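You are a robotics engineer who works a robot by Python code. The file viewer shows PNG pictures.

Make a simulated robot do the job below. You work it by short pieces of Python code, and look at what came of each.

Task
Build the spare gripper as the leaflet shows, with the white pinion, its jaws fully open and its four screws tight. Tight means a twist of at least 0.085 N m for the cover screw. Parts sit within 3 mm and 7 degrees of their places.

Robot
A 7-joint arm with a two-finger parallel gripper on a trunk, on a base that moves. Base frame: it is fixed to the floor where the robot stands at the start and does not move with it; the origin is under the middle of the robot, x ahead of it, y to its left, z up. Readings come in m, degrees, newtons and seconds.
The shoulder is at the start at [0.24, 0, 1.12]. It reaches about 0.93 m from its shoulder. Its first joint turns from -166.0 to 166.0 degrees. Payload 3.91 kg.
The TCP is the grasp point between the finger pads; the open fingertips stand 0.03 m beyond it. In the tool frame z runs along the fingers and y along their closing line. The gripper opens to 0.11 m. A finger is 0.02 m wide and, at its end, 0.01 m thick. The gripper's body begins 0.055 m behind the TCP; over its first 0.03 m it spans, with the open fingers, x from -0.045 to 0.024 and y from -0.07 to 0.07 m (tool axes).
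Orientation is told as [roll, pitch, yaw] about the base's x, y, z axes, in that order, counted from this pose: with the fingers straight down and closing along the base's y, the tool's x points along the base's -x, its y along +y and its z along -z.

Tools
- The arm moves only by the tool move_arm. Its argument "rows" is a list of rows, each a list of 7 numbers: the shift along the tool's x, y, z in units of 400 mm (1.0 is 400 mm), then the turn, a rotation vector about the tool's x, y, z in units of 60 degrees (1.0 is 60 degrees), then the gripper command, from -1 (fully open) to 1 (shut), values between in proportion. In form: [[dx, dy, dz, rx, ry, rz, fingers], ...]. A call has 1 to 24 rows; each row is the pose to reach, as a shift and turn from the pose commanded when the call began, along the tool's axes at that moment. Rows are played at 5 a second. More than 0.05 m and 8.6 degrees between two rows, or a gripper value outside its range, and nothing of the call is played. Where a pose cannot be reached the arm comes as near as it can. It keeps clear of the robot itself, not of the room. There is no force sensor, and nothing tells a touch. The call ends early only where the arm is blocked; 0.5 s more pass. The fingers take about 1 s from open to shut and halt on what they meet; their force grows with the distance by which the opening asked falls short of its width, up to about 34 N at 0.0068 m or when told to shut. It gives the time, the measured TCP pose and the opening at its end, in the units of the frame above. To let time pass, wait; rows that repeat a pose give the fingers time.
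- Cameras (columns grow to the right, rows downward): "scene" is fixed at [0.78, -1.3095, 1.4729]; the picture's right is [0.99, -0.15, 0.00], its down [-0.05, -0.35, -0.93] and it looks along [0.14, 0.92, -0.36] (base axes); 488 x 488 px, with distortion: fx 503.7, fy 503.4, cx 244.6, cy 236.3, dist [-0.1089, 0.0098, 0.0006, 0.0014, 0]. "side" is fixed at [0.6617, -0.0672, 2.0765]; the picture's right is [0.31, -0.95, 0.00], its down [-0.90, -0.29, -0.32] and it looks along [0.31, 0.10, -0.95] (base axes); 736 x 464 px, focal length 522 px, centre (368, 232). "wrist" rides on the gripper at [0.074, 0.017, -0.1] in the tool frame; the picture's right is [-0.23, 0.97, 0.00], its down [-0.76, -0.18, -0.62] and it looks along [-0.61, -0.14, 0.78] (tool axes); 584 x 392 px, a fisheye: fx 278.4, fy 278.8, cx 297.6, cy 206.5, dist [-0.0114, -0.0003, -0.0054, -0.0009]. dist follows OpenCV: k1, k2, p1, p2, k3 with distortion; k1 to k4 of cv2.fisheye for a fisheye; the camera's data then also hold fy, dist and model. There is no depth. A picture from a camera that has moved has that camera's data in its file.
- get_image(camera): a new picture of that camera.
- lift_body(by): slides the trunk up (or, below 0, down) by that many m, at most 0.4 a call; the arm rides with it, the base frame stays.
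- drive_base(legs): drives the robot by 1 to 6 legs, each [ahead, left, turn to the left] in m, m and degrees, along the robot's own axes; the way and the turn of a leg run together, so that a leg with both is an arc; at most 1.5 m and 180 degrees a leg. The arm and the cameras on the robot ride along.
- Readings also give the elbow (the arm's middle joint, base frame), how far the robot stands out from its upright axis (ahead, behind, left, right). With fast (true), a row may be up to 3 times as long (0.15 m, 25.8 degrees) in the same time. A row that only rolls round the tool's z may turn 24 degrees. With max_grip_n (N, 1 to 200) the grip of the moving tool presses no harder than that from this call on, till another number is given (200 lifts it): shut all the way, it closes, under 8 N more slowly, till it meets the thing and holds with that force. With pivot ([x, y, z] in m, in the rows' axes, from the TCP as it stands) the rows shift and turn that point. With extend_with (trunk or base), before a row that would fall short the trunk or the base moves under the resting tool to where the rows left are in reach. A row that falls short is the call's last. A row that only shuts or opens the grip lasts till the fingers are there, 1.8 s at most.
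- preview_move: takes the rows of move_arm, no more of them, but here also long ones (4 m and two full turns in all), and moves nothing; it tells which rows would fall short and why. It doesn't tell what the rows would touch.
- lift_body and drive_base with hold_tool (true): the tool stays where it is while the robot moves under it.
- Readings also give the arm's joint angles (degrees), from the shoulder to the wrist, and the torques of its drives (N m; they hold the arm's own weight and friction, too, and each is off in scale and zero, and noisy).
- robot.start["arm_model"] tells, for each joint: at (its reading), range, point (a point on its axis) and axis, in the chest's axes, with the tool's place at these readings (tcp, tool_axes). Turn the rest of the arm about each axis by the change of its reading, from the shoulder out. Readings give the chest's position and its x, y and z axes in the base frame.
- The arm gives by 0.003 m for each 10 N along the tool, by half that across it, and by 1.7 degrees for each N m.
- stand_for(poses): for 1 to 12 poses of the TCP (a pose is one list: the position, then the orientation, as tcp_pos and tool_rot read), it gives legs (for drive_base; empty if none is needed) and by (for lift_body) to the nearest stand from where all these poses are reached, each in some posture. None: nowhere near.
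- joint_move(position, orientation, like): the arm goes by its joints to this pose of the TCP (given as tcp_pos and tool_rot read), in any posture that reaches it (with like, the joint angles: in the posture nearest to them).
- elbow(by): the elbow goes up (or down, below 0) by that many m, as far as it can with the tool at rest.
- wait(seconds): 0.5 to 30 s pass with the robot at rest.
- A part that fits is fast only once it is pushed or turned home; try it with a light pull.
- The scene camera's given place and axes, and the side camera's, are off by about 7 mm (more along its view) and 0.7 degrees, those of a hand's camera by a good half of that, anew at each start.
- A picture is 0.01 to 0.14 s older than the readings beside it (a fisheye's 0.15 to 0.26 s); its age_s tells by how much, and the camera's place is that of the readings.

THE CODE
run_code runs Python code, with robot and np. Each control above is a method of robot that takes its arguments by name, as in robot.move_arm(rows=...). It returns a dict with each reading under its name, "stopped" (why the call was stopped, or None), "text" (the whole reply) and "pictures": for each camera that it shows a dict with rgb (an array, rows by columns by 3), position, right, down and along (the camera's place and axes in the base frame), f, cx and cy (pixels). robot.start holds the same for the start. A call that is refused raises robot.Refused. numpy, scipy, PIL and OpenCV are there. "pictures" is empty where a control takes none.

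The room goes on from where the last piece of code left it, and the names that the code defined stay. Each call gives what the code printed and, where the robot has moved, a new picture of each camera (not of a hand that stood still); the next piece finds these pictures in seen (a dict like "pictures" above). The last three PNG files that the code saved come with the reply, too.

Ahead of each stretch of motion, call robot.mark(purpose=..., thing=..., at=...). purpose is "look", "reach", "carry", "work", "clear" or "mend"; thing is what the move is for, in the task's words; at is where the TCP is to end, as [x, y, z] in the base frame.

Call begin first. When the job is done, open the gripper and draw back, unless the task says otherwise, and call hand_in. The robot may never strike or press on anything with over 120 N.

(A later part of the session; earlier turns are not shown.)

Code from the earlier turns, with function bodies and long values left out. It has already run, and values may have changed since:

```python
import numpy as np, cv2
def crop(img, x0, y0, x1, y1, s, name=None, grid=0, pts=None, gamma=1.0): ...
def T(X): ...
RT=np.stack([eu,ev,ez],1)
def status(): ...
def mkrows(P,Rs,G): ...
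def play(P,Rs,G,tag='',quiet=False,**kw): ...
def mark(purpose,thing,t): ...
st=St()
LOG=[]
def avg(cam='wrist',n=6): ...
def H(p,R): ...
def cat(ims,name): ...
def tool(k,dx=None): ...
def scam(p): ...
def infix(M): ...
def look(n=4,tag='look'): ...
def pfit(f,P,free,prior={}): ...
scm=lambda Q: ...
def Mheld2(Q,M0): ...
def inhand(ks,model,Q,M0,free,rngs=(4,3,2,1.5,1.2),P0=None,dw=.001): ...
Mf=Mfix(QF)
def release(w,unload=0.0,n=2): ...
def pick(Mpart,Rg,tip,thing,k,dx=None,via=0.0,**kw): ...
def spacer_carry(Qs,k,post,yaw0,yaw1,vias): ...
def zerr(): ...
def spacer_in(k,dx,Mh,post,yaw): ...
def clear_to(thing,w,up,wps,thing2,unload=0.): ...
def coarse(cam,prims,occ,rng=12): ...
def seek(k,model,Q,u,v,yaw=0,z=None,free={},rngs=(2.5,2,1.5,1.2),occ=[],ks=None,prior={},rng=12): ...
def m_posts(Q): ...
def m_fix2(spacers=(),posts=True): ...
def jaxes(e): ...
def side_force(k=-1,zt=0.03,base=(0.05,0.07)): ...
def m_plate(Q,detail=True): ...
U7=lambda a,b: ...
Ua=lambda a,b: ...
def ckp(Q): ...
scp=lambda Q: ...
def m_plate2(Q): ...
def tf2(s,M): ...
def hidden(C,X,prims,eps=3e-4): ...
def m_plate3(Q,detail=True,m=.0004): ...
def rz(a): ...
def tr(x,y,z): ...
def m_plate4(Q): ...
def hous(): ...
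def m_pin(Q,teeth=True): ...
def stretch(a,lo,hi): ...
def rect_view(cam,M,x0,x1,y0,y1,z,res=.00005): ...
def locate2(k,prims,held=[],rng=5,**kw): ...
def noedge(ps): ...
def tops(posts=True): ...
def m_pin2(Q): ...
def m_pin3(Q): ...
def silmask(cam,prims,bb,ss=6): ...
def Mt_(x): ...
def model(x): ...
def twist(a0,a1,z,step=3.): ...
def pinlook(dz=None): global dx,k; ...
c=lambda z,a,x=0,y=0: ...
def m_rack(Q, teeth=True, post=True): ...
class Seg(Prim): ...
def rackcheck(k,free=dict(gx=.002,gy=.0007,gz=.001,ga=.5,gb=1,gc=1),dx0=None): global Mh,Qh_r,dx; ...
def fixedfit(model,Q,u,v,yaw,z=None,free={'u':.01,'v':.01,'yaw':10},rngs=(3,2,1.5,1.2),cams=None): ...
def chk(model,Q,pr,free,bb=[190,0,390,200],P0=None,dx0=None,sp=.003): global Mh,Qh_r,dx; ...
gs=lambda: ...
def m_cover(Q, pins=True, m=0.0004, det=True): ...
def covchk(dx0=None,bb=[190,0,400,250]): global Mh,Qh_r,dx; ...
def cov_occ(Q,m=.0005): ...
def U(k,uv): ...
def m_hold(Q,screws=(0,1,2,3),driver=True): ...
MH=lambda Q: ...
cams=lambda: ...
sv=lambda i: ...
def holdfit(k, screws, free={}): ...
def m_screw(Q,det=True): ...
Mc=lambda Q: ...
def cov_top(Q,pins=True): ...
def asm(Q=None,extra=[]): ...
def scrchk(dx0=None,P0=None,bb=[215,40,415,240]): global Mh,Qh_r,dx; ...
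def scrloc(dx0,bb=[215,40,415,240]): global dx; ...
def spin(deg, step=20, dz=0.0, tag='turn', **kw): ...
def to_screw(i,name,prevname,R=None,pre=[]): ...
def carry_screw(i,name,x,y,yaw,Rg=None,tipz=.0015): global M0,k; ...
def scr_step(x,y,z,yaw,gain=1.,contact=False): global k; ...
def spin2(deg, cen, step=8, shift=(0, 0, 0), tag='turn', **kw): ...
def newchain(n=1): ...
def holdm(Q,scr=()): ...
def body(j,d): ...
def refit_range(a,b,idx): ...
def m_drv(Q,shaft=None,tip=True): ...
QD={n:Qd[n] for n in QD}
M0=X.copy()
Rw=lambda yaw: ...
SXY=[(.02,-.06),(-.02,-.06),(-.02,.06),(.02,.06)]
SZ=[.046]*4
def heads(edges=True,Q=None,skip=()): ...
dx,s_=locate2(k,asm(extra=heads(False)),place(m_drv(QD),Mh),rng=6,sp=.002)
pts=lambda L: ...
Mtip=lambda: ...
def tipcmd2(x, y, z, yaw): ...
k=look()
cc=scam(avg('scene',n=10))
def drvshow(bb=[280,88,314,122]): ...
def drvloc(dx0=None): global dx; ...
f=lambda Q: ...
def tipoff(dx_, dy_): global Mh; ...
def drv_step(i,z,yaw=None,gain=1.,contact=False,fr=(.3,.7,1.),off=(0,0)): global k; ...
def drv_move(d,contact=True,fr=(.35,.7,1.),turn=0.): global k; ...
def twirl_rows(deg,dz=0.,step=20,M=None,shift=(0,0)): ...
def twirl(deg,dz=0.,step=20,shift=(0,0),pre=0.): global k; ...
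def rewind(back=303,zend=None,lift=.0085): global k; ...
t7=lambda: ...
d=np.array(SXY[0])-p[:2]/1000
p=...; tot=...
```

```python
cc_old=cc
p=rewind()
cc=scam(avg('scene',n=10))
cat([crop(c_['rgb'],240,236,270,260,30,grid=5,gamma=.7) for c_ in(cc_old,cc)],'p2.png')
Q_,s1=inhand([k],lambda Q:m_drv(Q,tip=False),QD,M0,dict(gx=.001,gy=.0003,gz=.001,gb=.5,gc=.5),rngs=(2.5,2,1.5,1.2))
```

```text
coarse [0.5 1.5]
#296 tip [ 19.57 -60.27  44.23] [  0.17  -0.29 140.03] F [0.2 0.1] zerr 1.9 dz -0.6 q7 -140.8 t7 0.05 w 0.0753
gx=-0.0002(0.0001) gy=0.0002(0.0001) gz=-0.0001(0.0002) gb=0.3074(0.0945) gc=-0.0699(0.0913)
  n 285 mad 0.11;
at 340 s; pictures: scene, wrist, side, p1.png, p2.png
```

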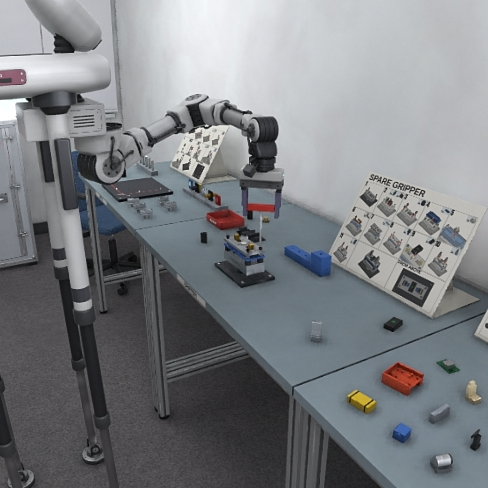

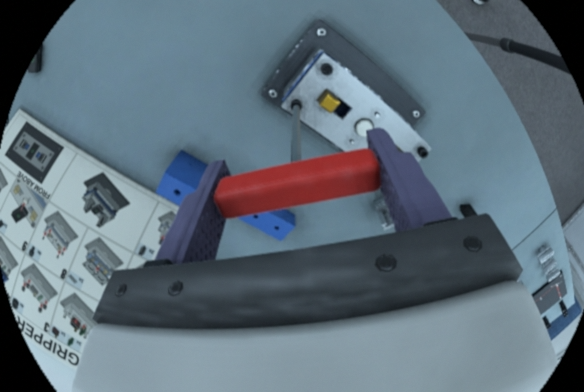

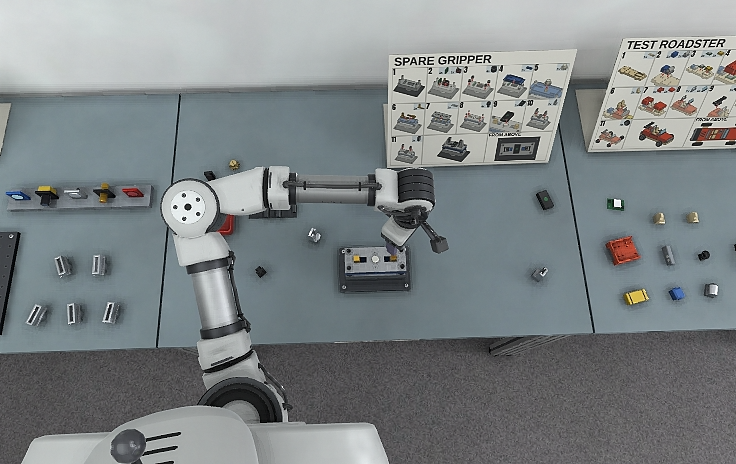

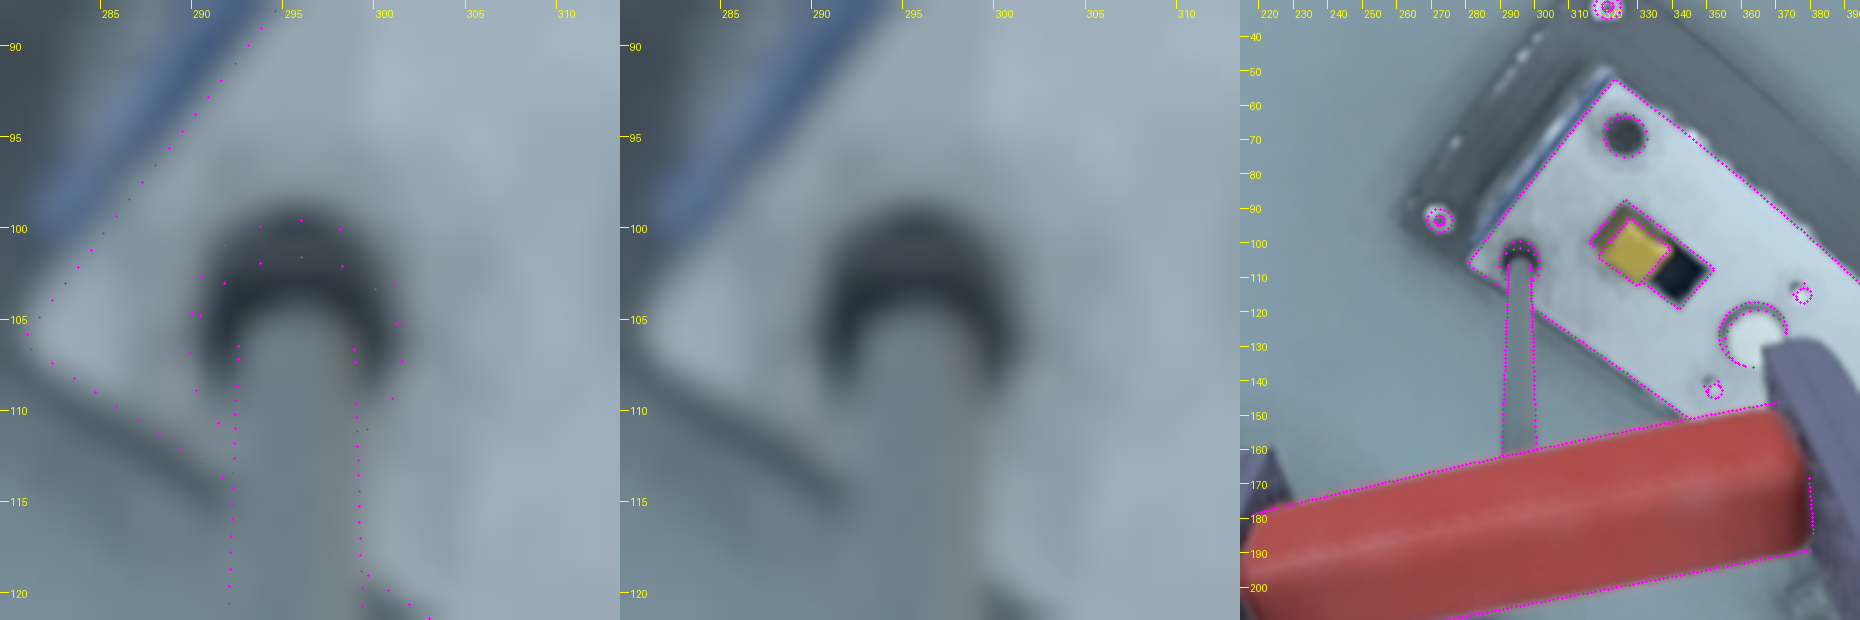

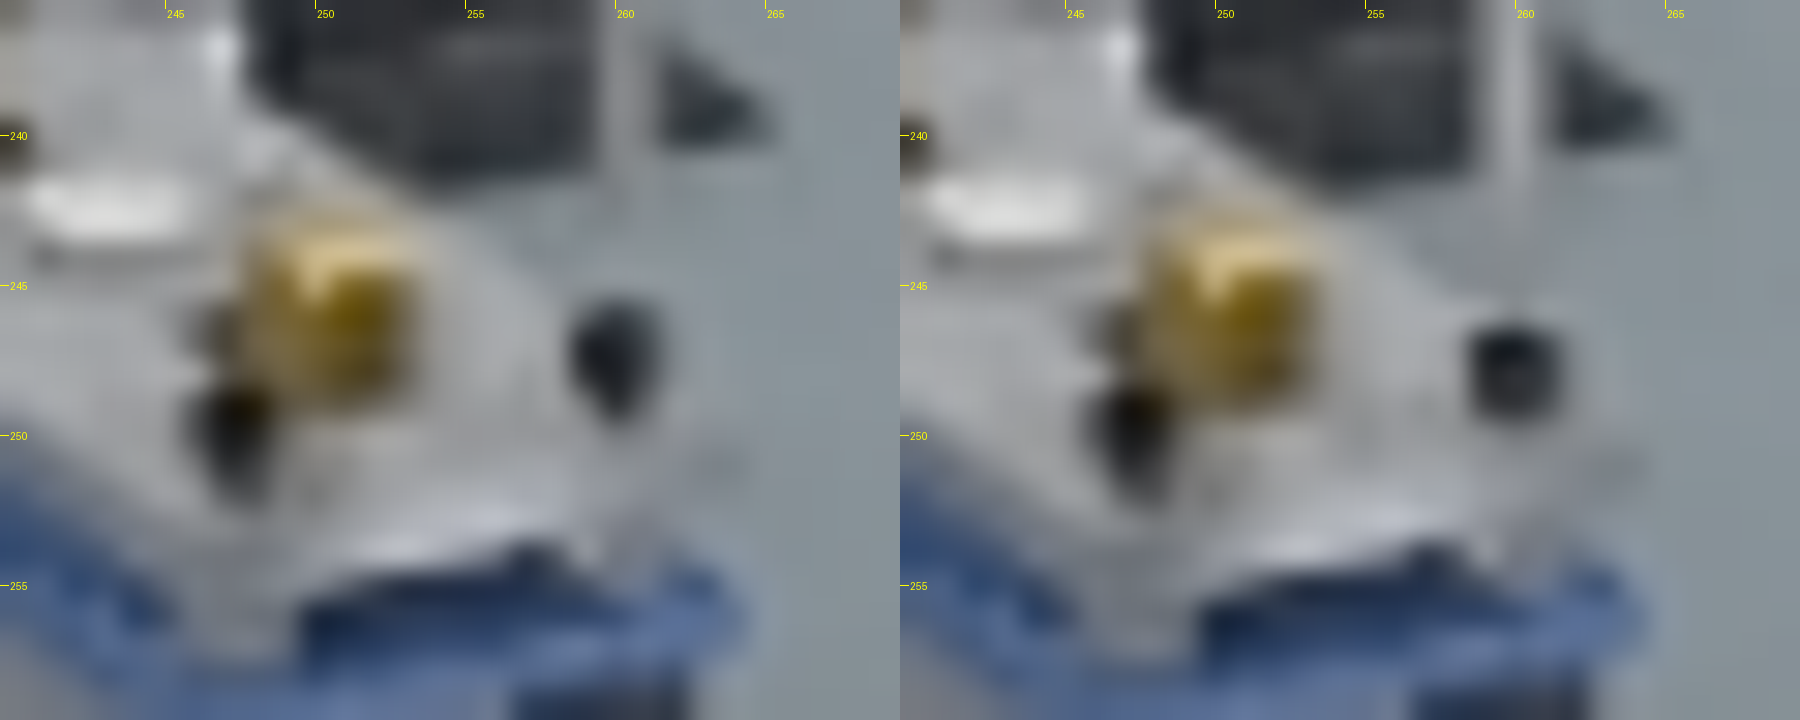

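```python
d=np.array(SXY[0])-p[:2]/1000; print(d)
p=drv_move([d[0]*.7,d[1]*.7,(35.3-p[2])/1000],fr=(.4,.7,1.))
tot=0
while p[2]<38.4 and LOG[k]['q'][6]<130 and abs(t7())<.1:
    p=twirl(38,step=19,dz=-.0001); tot+=38
print(tot)
```

```text
[0.0001 0.0001]
#298 tip [ 19.63 -60.32  37.16] [  0.22  -0.29 140.02] F [0.1 0.2] zerr 2.9 dz 1.3 q7 -141.0 t7 0.04 w 0.0753
t7 at end -0.03 yaw err 0.09 tq [0.41, 19.12, -6.68, -0.49, 0.03, -0.01, -0.08]
#300 tip [ 19.34 -60.27  36.92] [  0.14  -0.03 102.28] F [ 0.  -0.2] zerr 2.9 dz 1.2 q7 -104.6 t7 -0.08 w 0.0753
t7 at end 0.04 yaw err 0.49 tq [0.42, 18.83, -6.15, -0.24, 0.02, 0.03, -0.02]
#302 tip [ 19.37 -60.1   37.  ] [ 0.18  0.1  64.6 ] F [ 0.1 -0.1] zerr 2.5 dz 1.4 q7 -67.9 t7 -0.02 w 0.0753
t7 at end -0.01 yaw err -0.01 tq [0.33, 19.31, -7.23, 0.53, -0.07, 0.03, 0.07]
#304 tip [ 19.47 -59.68  37.55] [ 0.05  0.01 26.2 ] F [ 0.4 -0.1] zerr 3.1 dz 2.0 q7 -30.4 t7 0.07 w 0.0753
t7 at end 0.09 yaw err -0.01 tq [0.12, 19.33, -5.73, 0.12, 0.12, -0.33, 0.0]
#306 tip [ 19.6  -59.91  36.86] [  0.02   0.01 -11.9 ] F [-0.3 -1.2] zerr 2.2 dz 1.4 q7 7.1 t7 0.0 w 0.0753
t7 at end 0.05 yaw err 0.19 tq [-0.64, 19.76, -6.67, 0.03, 0.48, -0.44, -0.08]
#308 tip [ 19.96 -60.03  37.14] [ -0.01   0.24 -49.76] F [-1.5 -1.4] zerr 2.7 dz 1.8 q7 44.7 t7 -0.08 w 0.0753
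t7 at end 0.14 yaw err 0.09 tq [-0.76, 19.09, -6.41, -0.22, 0.44, -0.28, 0.14]
#310 tip [ 19.99 -59.93  36.8 ] [ -0.27  -0.42 -87.74] F [-1.3 -1. ] zerr 3.0 dz 1.6 q7 83.4 t7 0.14 w 0.0753
228
at 350 s; pictures: scene, wrist, side, p1.png
```

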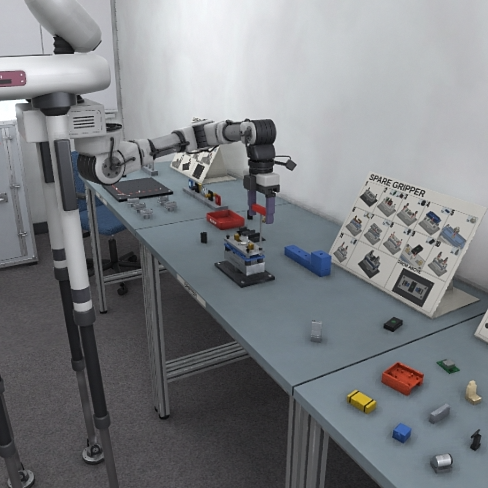

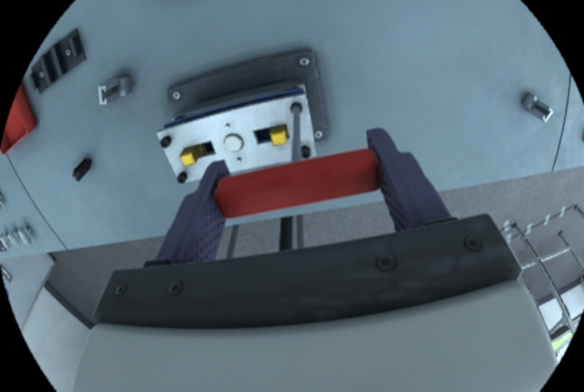

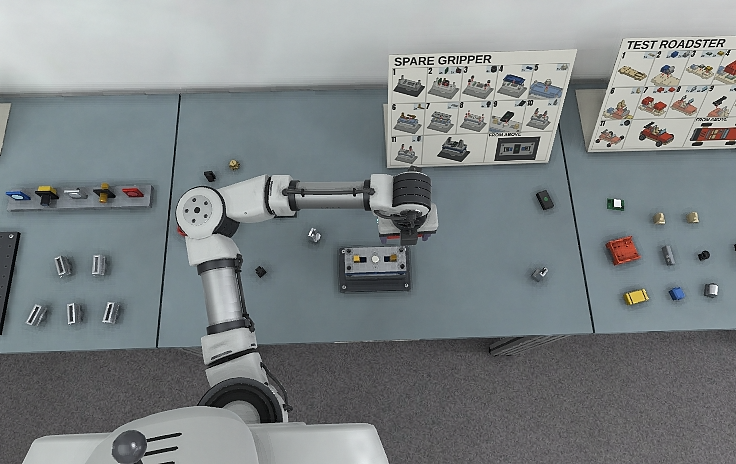

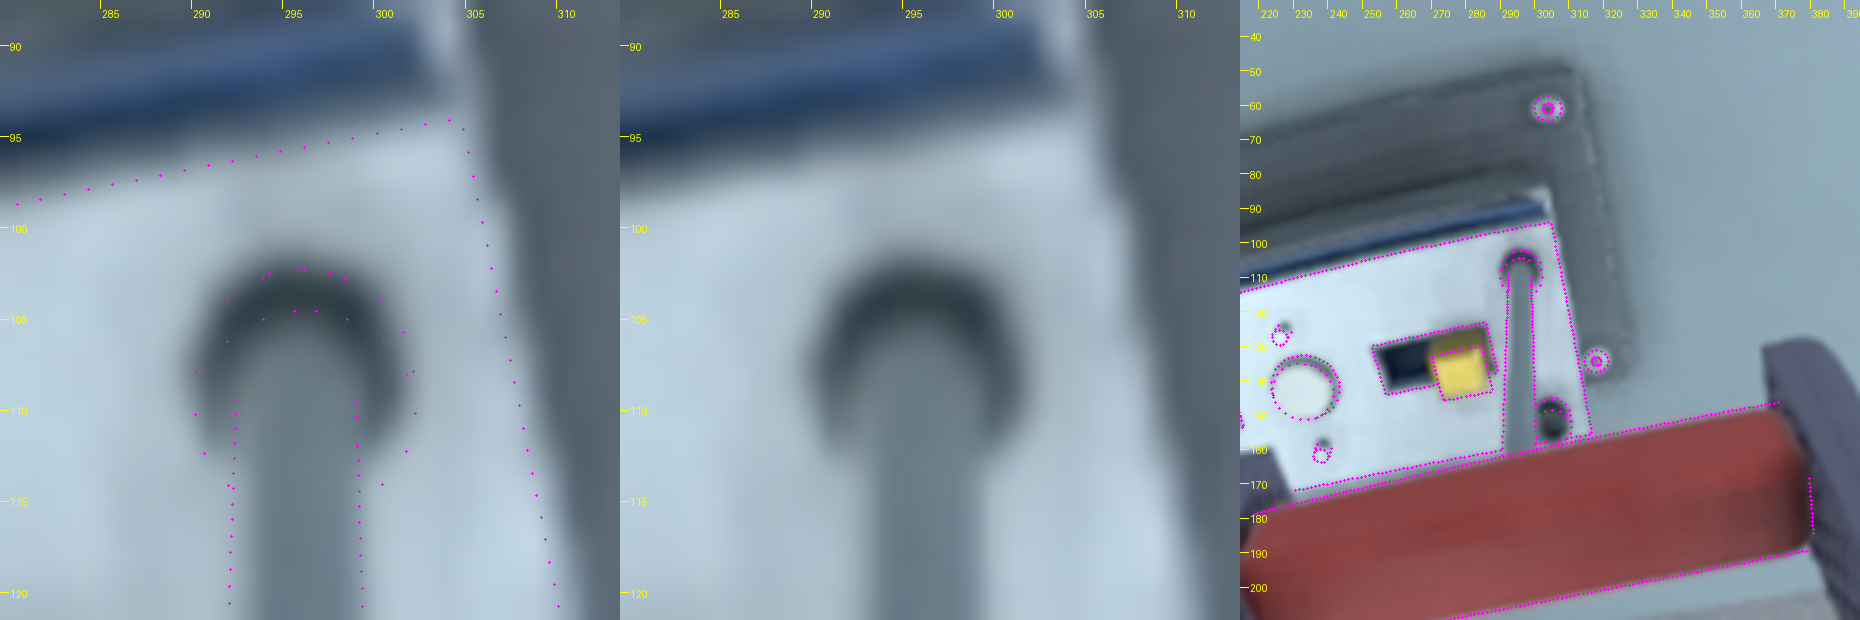

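```python
def tavg(n=4):
    v=[LOG[-1]['tq'][6]]
    for _ in range(n):
        r=robot.wait(seconds=0.5); v.append(r['joint torques'][6])
    print(v,'mean %.3f'%np.mean(v)); return np.mean(v)
base=np.array([e['tq'][6] for e in LOG[229:309] if e['tag'] in('turn','look')]); print('baseline',base.mean(),base.std())
tavg(3)
p=twirl(10,step=10); tavg(3)
```

```text
baseline 0.012638888888888889 0.03872958442685053
[0.14, 0.07, 0.05, 0.06] mean 0.080
t7 at end 0.12 yaw err 0.39 tq [-0.57, 19.89, -7.13, -0.28, 0.5, -0.33, 0.12]
#312 tip [ 19.95 -60.54  36.67] [ -0.2    0.02 -97.66] F [-1.5 -1.1] zerr 3.2 dz 1.4 q7 93.1 t7 0.12 w 0.0753
[0.12, 0.16, -0.05, -0.02] mean 0.053
at 354 s; pictures: scene, wrist, side, p1.png
```

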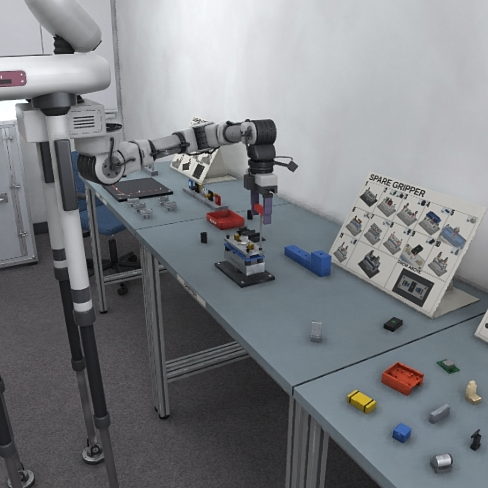

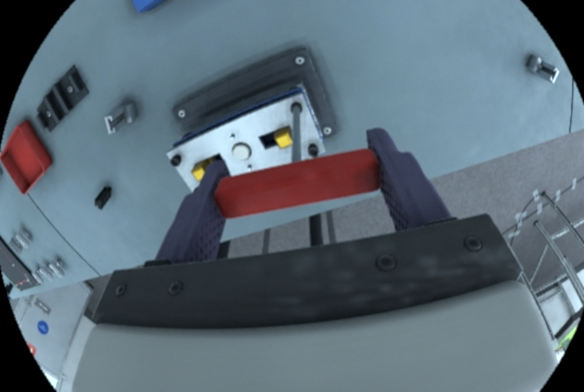

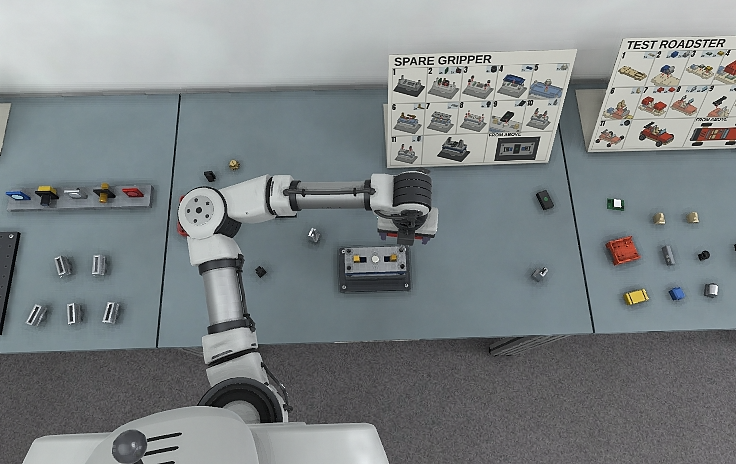

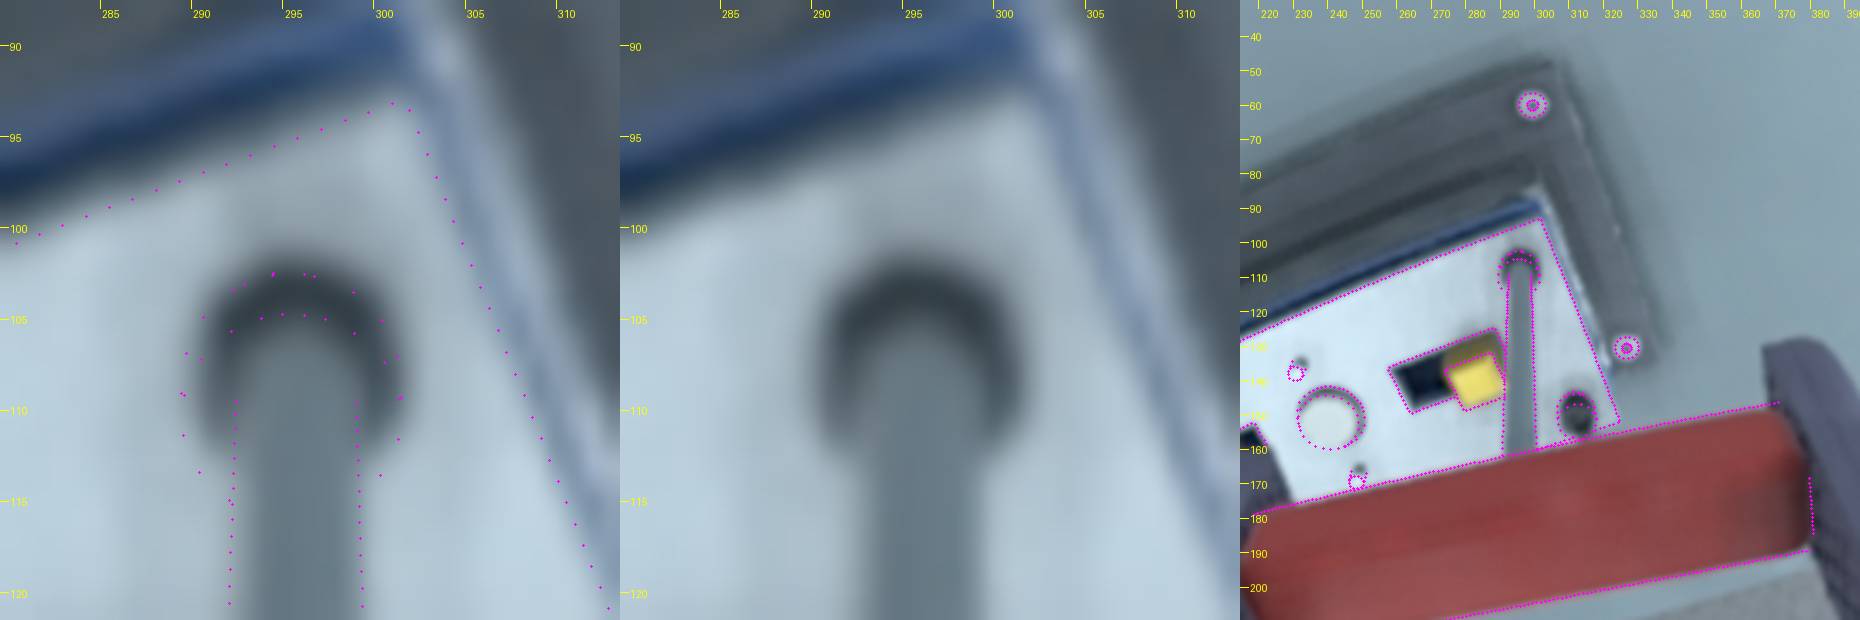

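```python
for _ in range(3):
    p=twirl(20,step=10)
    if t7()>.19: break
tavg(2)
```

```text
t7 at end 0.15 yaw err 0.29 tq [-0.12, 19.94, -6.97, -0.7, 0.35, 0.11, 0.13]
#314 tip [ 19.97 -60.35  36.94] [  -0.06   -0.17 -117.53] F [-0.9  0.2] zerr 2.4 dz 1.7 q7 112.9 t7 0.13 w 0.0753
t7 at end 0.18 yaw err 0.19 tq [-0.62, 19.56, -5.66, 0.19, 0.31, -0.41, 0.09]
#316 tip [ 19.87 -60.49  36.54] [   0.19   -0.22 -137.56] F [-0.9 -1.4] zerr 2.6 dz 1.3 q7 132.8 t7 0.09 w 0.0753
t7 at end 0.21 yaw err 0.49 tq [-0.63, 20.93, -7.17, -0.17, 0.44, -0.29, 0.19]
#318 tip [ 19.58 -60.51  36.29] [   0.11   -0.46 -157.41] F [-1.3 -1. ] zerr 3.2 dz 1.0 q7 152.9 t7 0.19 w 0.0753
[0.19, 0.03, 0.13] mean 0.117
at 359 s; pictures: scene, wrist, side, p1.png
```

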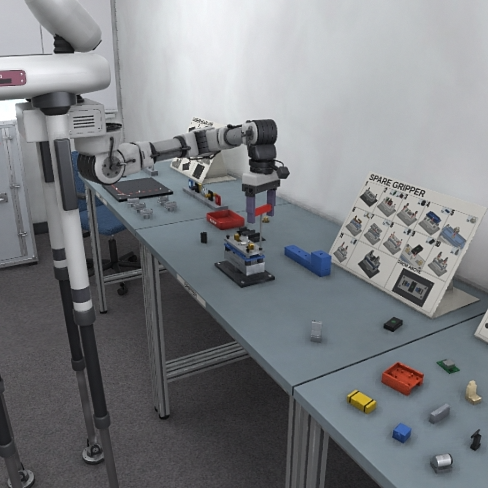

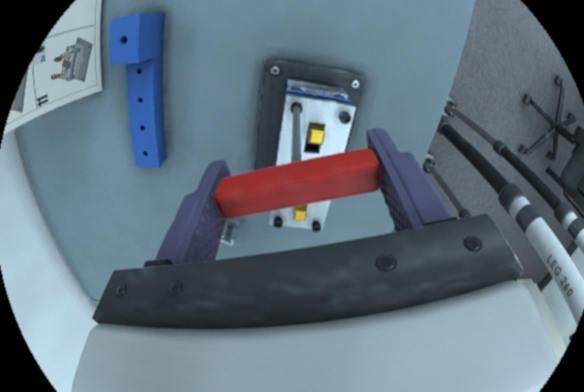

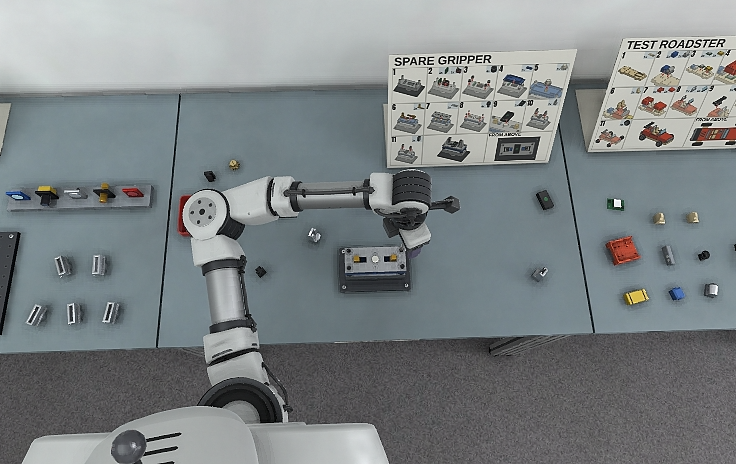

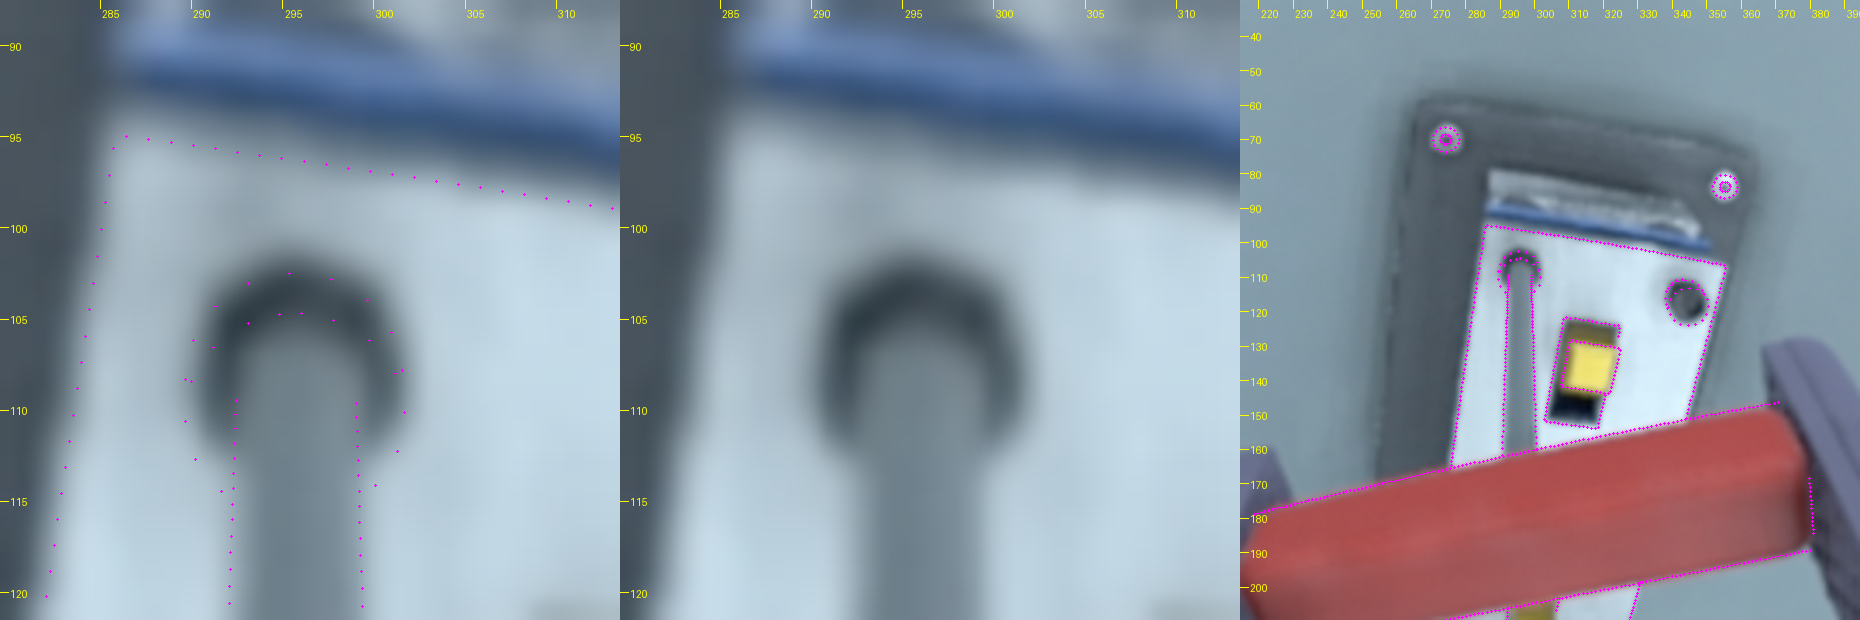

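```python
SZ[0]=.0422
def transit(i,name,q7_to=-160.):
    global k
    cur,a=infix(tool(k,dx)@Mtip()); cur=cur/1000; x,y=SXY[i]
    back=LOG[k]['q'][6]-q7_to
    M=H(st.p,st.R); Mt=Mtip(); Mi=np.linalg.inv(Mt)
    zfree=cur[2]-(dx[2]-DZ0)          # commanded tip height
    d=Mf[:3,:3]@np.array([x-cur[0],y-cur[1],0]); up=.0475-zfree
    n=int(np.ceil((back-3)/22)); P=[];Rs=[]
    def add(ang,f,h):
        X=M@Mt@rz(ang)@Mi; P.append(X[:3,3]+d*f+[0,0,h]); Rs.append(X[:3,:3])
    add(3,0,.001); add(3,0,up*.6); add(3,0,up+.003)
    for j in range(1,n+1):
        s=j/n; add(3+(back-3)*s,min(1,(1-np.cos(np.pi*min(1,s*1.15)))/2),up+.003*(1-max(0,s*4-3)))
    mark('reach',name,T(P[-1]))
    print(robot.preview_move(rows=mkrows(P,Rs,[st.g]*len(P)))['text'])
    play(P,Rs,[st.g]*len(P),'transit',quiet=True,fast=True)
    k=look(); p=drvloc(); status(); return p
DZ0=-.0007
p=transit(1,'front right screw',-156)
```

```text
would fall short: row 12, 13, 14, 15, 16, 17 (row 12: joint 6, 7 at its end (1 is at the shoulder); short by 0.001 m and 134.0 degrees; another posture of the arm reaches the last pose; with extend_with the robot looks for a place from which the rows are in reach)
coarse [0.5 2.5]
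#320 tip [-20.3  -59.81  45.96] [  0.32  -0.27 151.15] F [0.1 0. ] zerr 0.1 dz -2.2 q7 -157.0 t7 0.03 w 0.0753
#320 t 363.9 T [-0.0221 -0.0652  1.0709] rpy [ 0.9  0.7 60.9] w 0.0753 | meas-cmd mm [ 0.9 -0.4  0.7] deg [-0.2   0.07 -0.01] stopped None
   q [-19.9, 111.0, 86.2, 117.1, -111.6, -83.5, -157.0] tq [0.54, 18.23, -7.62, -1.14, 0.03, 0.08, 0.03] elbow [-0.0137  0.2951  1.3014] chest z 1.1701
at 364 s; pictures: scene, wrist, side, p1.png
```

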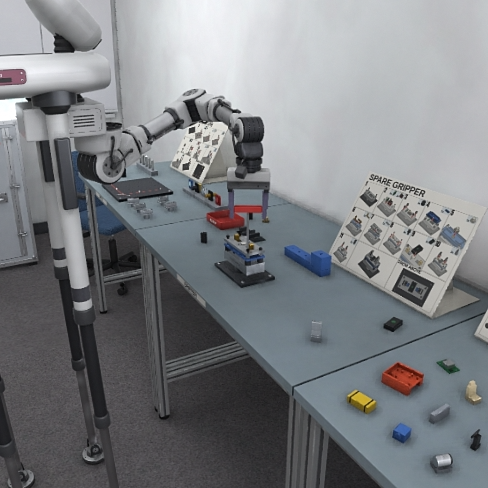

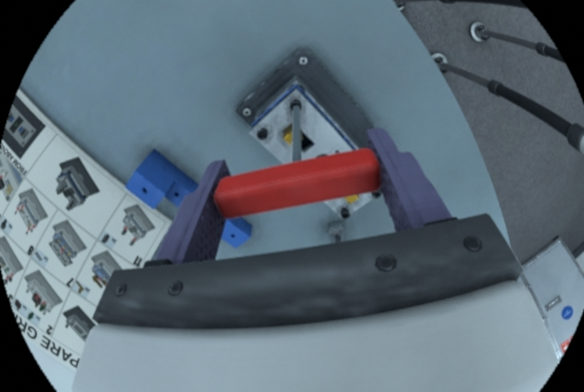

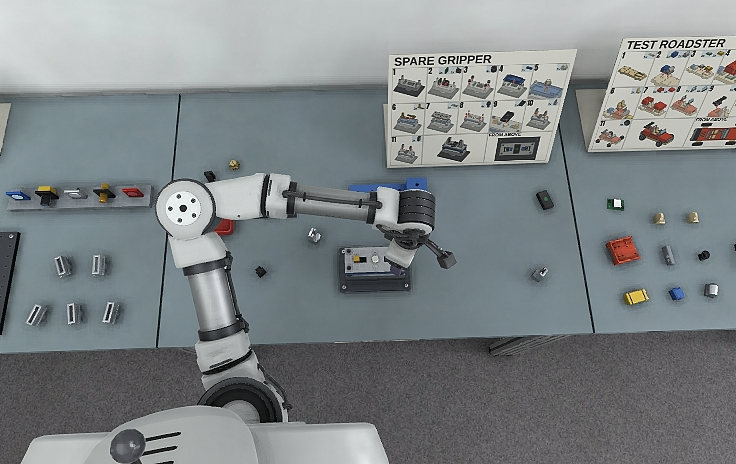

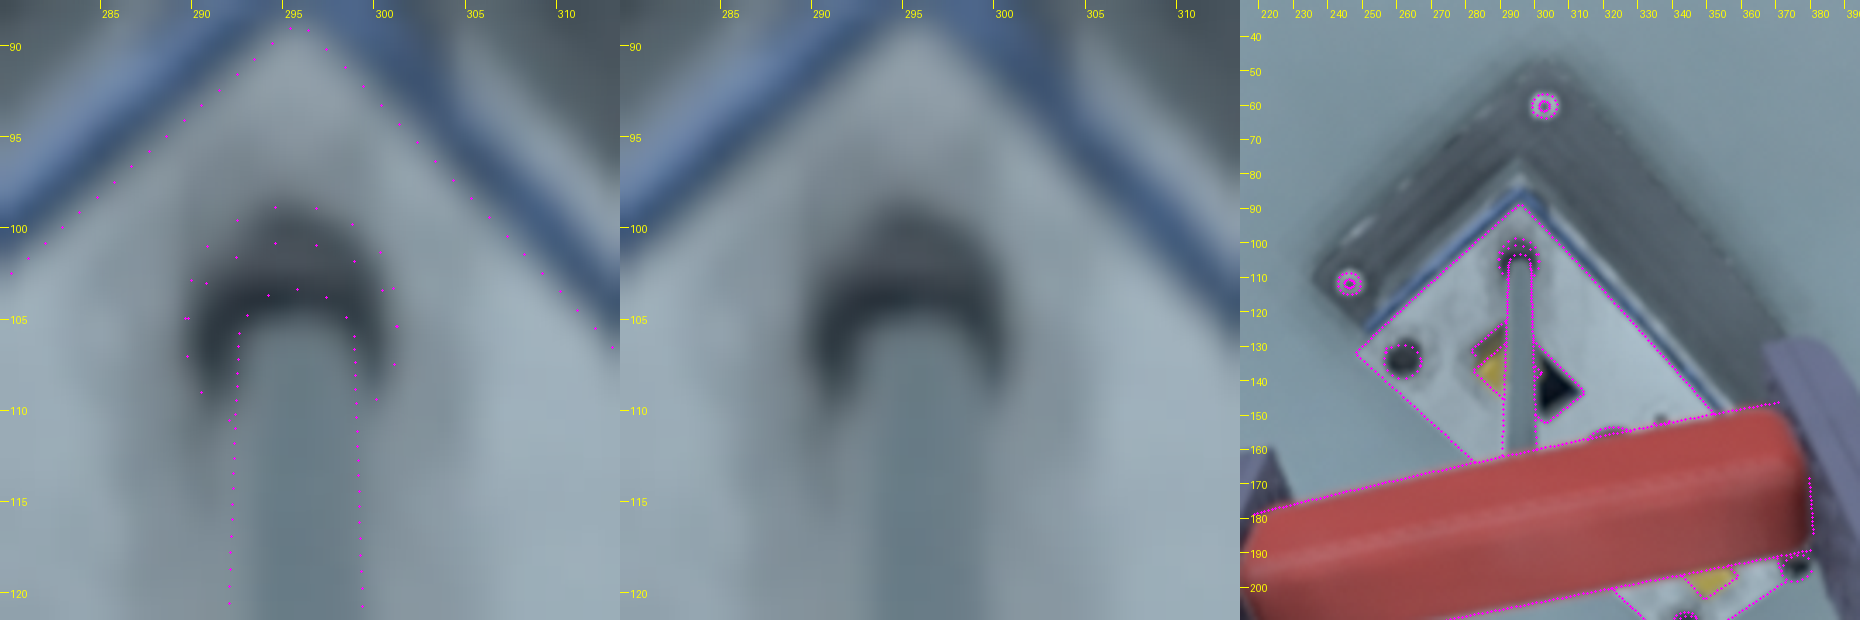

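```python
tipoff(-.0004,0)
def engage(i,name):
    cur=infix(tool(k,dx)@Mtip())[0]/1000; d=np.array(SXY[i])-cur[:2]; print('lateral',d*1000)
    assert np.hypot(*d)<.0009
    dz=.0425-cur[2]; p0=st.p.copy(); mark('work',name,T(p0)+[0,0,dz-.003])
    P=[p0+RT@np.r_[d*.7,dz*a] for a in(.4,.75,1.)]
    P2,R2=twirl_rows(72,dz=-.0032,step=14.5,M=H(P[-1],st.R))
    play(P+P2,[st.R]*3+R2,[st.g]*(3+len(P2)),'engage',quiet=True); LOG[-1]['contact']=True
    return seen_()
def seen_():
    global k
    t=LOG[-1]['tq'][6]; k=look(); LOG[-1]['contact']=True; print('t7',t,end=' '); return drvloc(dx)
p=engage(1,'front right screw')
```

```text
lateral [-0.09 -0.54]
t7 0.04 #322 tip [-20.34 -60.45  42.75] [ 0.26 -0.26 78.94] F [-0.5 -2.5] zerr 2.6 dz 1.2 q7 -87.9 t7 0.0 w 0.0753
at 367 s; pictures: scene, wrist, side, p1.png
```

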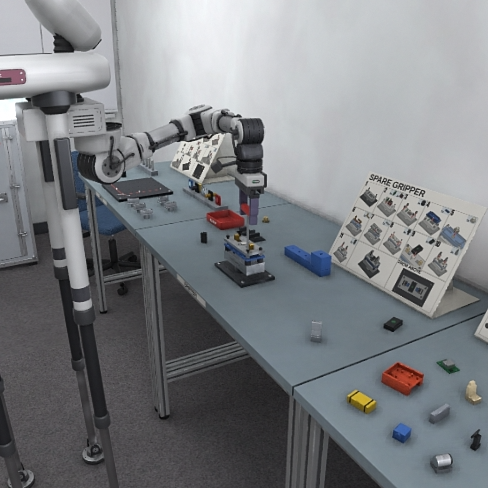

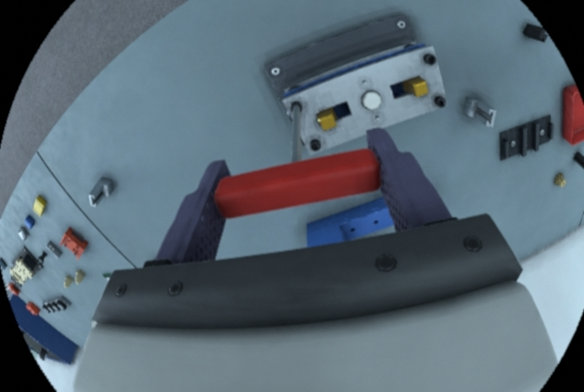

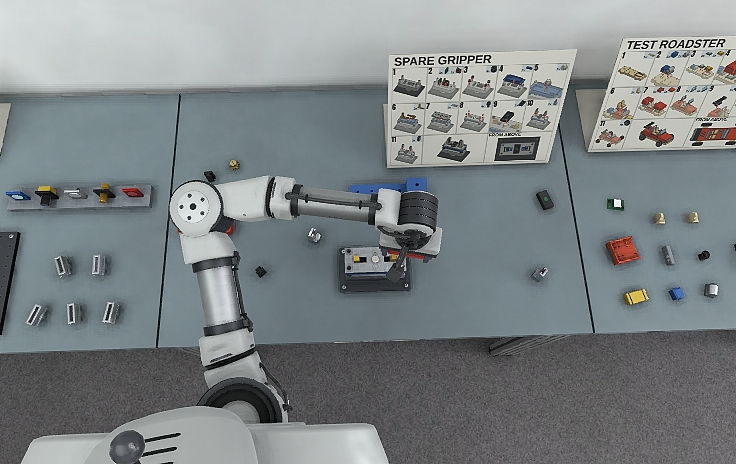

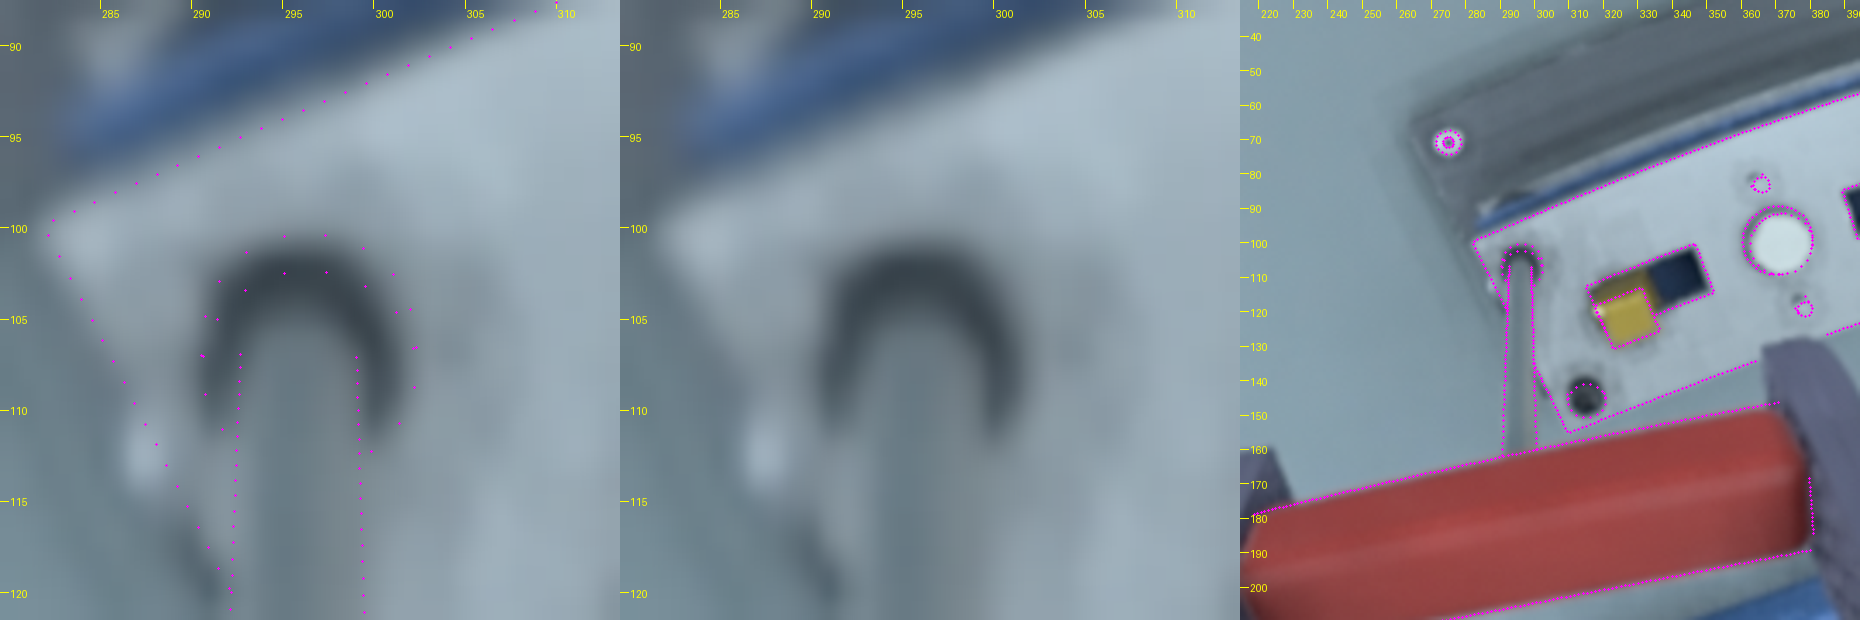

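```python
p=twirl(66,step=11,pre=.0016,shift=(0,-.0004))
```

```text
t7 at end 0.03 yaw err 0.09 tq [-0.74, 19.37, -6.28, -0.15, 0.26, -0.83, -0.03]
#324 tip [-20.27 -59.85  43.16] [ 0.06 -0.   13.15] F [-1.2 -2.6] zerr 0.7 dz 0.0 q7 -24.0 t7 -0.03 w 0.0753
at 369 s; pictures: scene, wrist, side, p1.png
```

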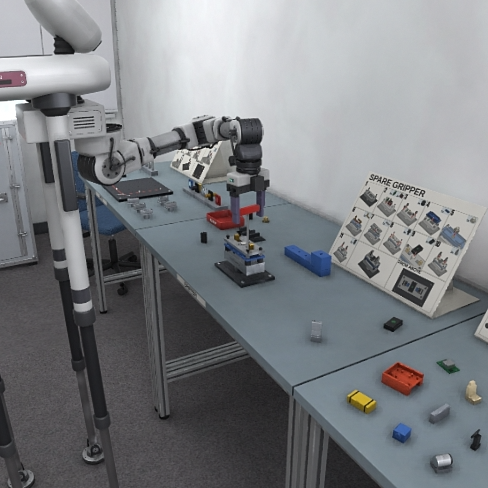

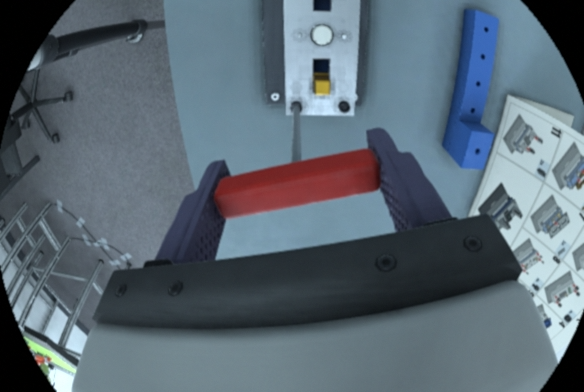

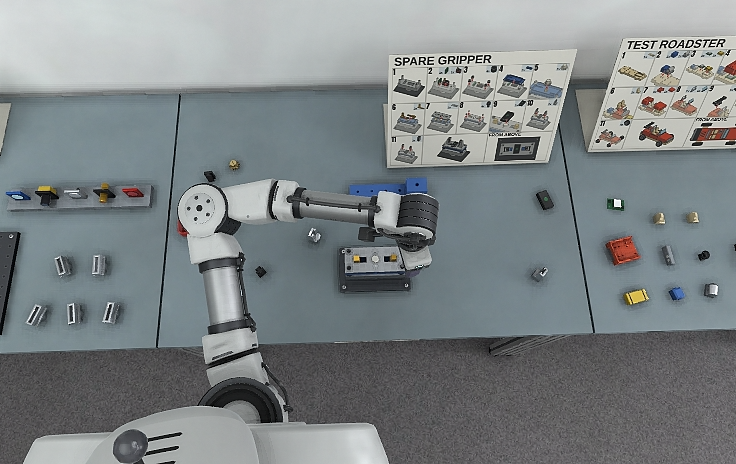

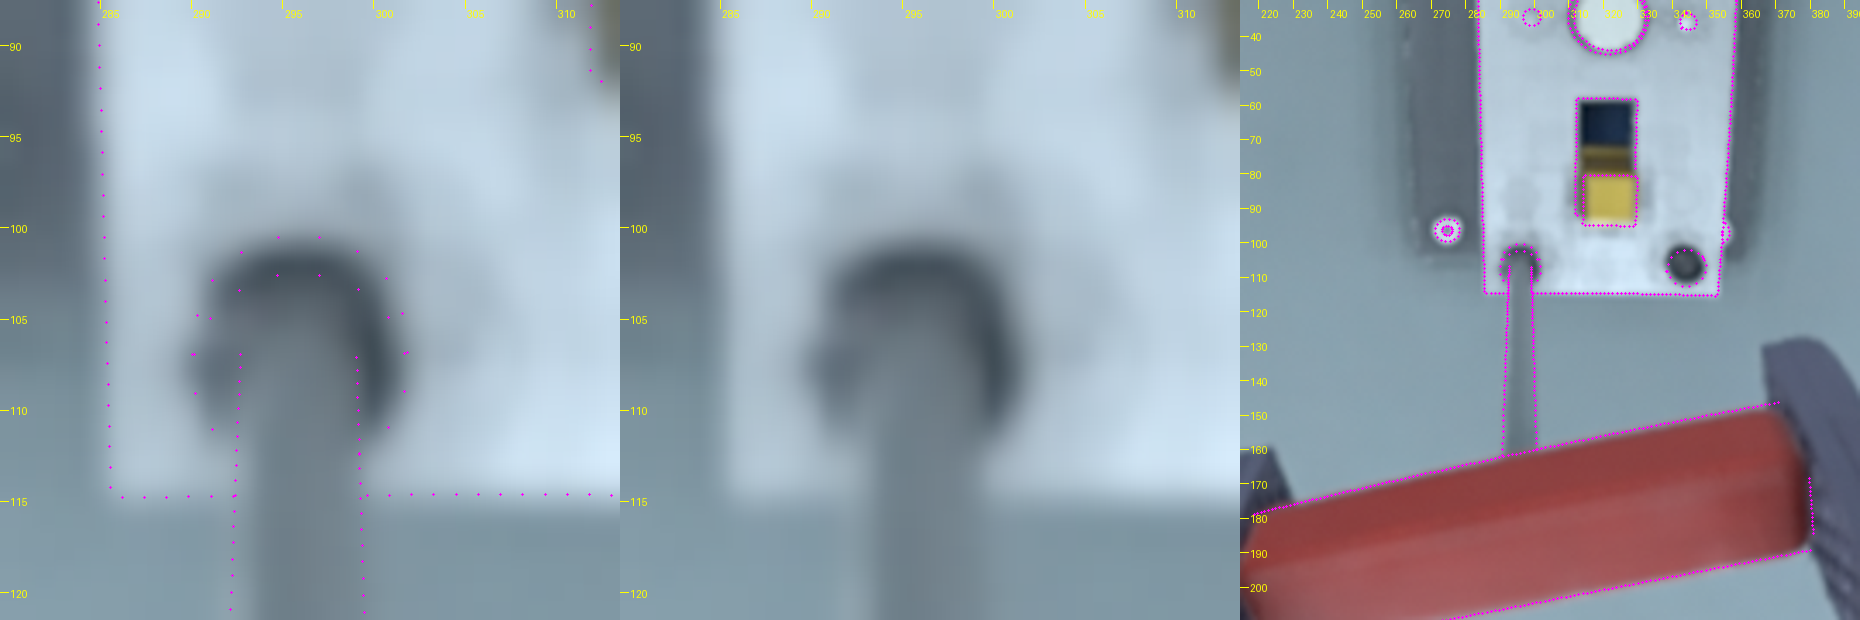

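```python
def tipdev(j):
    a=(np.linalg.inv(Mf)@tool(j,LOG[j]['dx'])@Mtip())[:3,3]; b=(np.linalg.inv(Mf)@tool(j)@Mtip())[:3,3]
    return np.round(b*1000,2),np.round((a-b)*1000,2)
for j in [222,224,226,228,230,232,234,236,238,240,242,252,254,276,278,296,298,300,304,308,312,318,320,322,324]:
    print(j,*tipdev(j),side_force(j,zt=.124),LOG[j]['q'][6])
```

```text
222 [ 21.28 -57.89  54.64] [-0.58 -1.11 -1.95] [ 0.1 -0. ] -158.2
224 [ 20.43 -58.53  49.15] [ 0.67 -1.26 -1.84] [0.1 0.1] -158.4
226 [ 19.31 -58.39  48.45] [-0.19 -1.16 -2.09] [0.2 0.2] -158.7
228 [ 19.61 -58.39  44.45] [-0.28 -1.2  -0.97] [1.  1.9] -158.9
230 [ 19.86 -58.77  42.64] [ 0.43 -1.52 -1.94] [ 1.9 -0.2] -91.4
232 [ 19.65 -59.11  40.65] [ 0.27 -1.34  0.12] [ 1.6 -1.4] -32.9
234 [ 19.25 -59.1   40.35] [ 0.13 -1.51  0.36] [ 0.4 -1.9] 27.0
236 [ 19.06 -58.69  40.15] [ 0.14 -1.54  0.14] [0.5 0.2] 95.5
238 [ 19.37 -58.37  39.95] [ 0.2  -1.33 -0.11] [1.1 1.5] 163.2
240 [ 19.74 -58.48  47.45] [-0.42 -1.36 -1.56] [ 0.2 -0.1] -135.6
242 [ 20.14 -58.48  40.25] [-0.33 -1.34 -0.06] [0.6 0.4] -135.7
252 [ 20.12 -58.46  46.55] [-0.66 -1.7  -1.98] [0.3 0.1] -138.6
254 [ 20.45 -58.28  39.18] [-0.56 -1.67  0.11] [0.3 0.9] -138.8
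276 [ 20.43 -58.27  45.48] [-0.82 -1.3  -1.57] [0.2 0.2] -141.7
278 [ 20.63 -58.5   38.08] [-0.61 -1.31 -0.26] [-0.2  0.4] -141.8
296 [ 20.64 -58.5   44.78] [-0.81 -1.47 -0.55] [0.2 0.1] -140.8
298 [ 20.69 -58.45  35.85] [-0.81 -1.56  1.32] [0.1 0.2] -141.0
300 [ 20.83 -58.68  35.74] [-1.1  -1.51  1.18] [ 0.  -0.2] -104.6
304 [ 20.61 -59.12  35.55] [-0.97 -0.92  2.  ] [ 0.4 -0.1] -30.4
308 [ 20.13 -59.02  35.35] [-0.47 -1.27  1.79] [-1.5 -1.4] 44.7
312 [ 20.04 -58.71  35.25] [-0.49 -1.78  1.42] [-1.5 -1.1] 93.1
318 [ 20.29 -58.39  35.25] [-0.86 -1.75  1.05] [-1.3 -1. ] 152.9
320 [-19.15 -57.9   48.2 ] [-0.96 -1.56 -2.24] [0.1 0. ] -157.0
322 [-19.21 -58.28  41.54] [-1.13 -2.17  1.21] [-0.5 -2.5] -87.9
324 [-19.21 -58.68  43.14] [-1.06 -1.17  0.02] [-1.2 -2.6] -24.0
at 369 s; pictures: none, as the robot has not moved
```

```python
p=twirl(94,step=16,dz=-.0006)
p=twirl(94,step=19,dz=-.0006)
```

```text
t7 at end 0.12 yaw err -0.11 tq [-0.91, 18.43, -5.27, 0.56, 0.2, -0.75, -0.01]
#326 tip [-19.79 -60.19  42.65] [  0.17  -0.12 -81.02] F [-1.  -2.3] zerr 1.7 dz 0.1 q7 69.4 t7 -0.01 w 0.0753
t7 at end 0.03 yaw err -0.21 tq [-0.69, 18.08, -5.53, -0.44, 0.4, -0.62, 0.04]
#328 tip [-20.13 -60.52  41.87] [   0.16   -0.23 -175.01] F [-1.5 -1.9] zerr 1.6 dz -0.1 q7 164.4 t7 0.04 w 0.0753
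at 373 s; pictures: scene, wrist, side, p1.png
```

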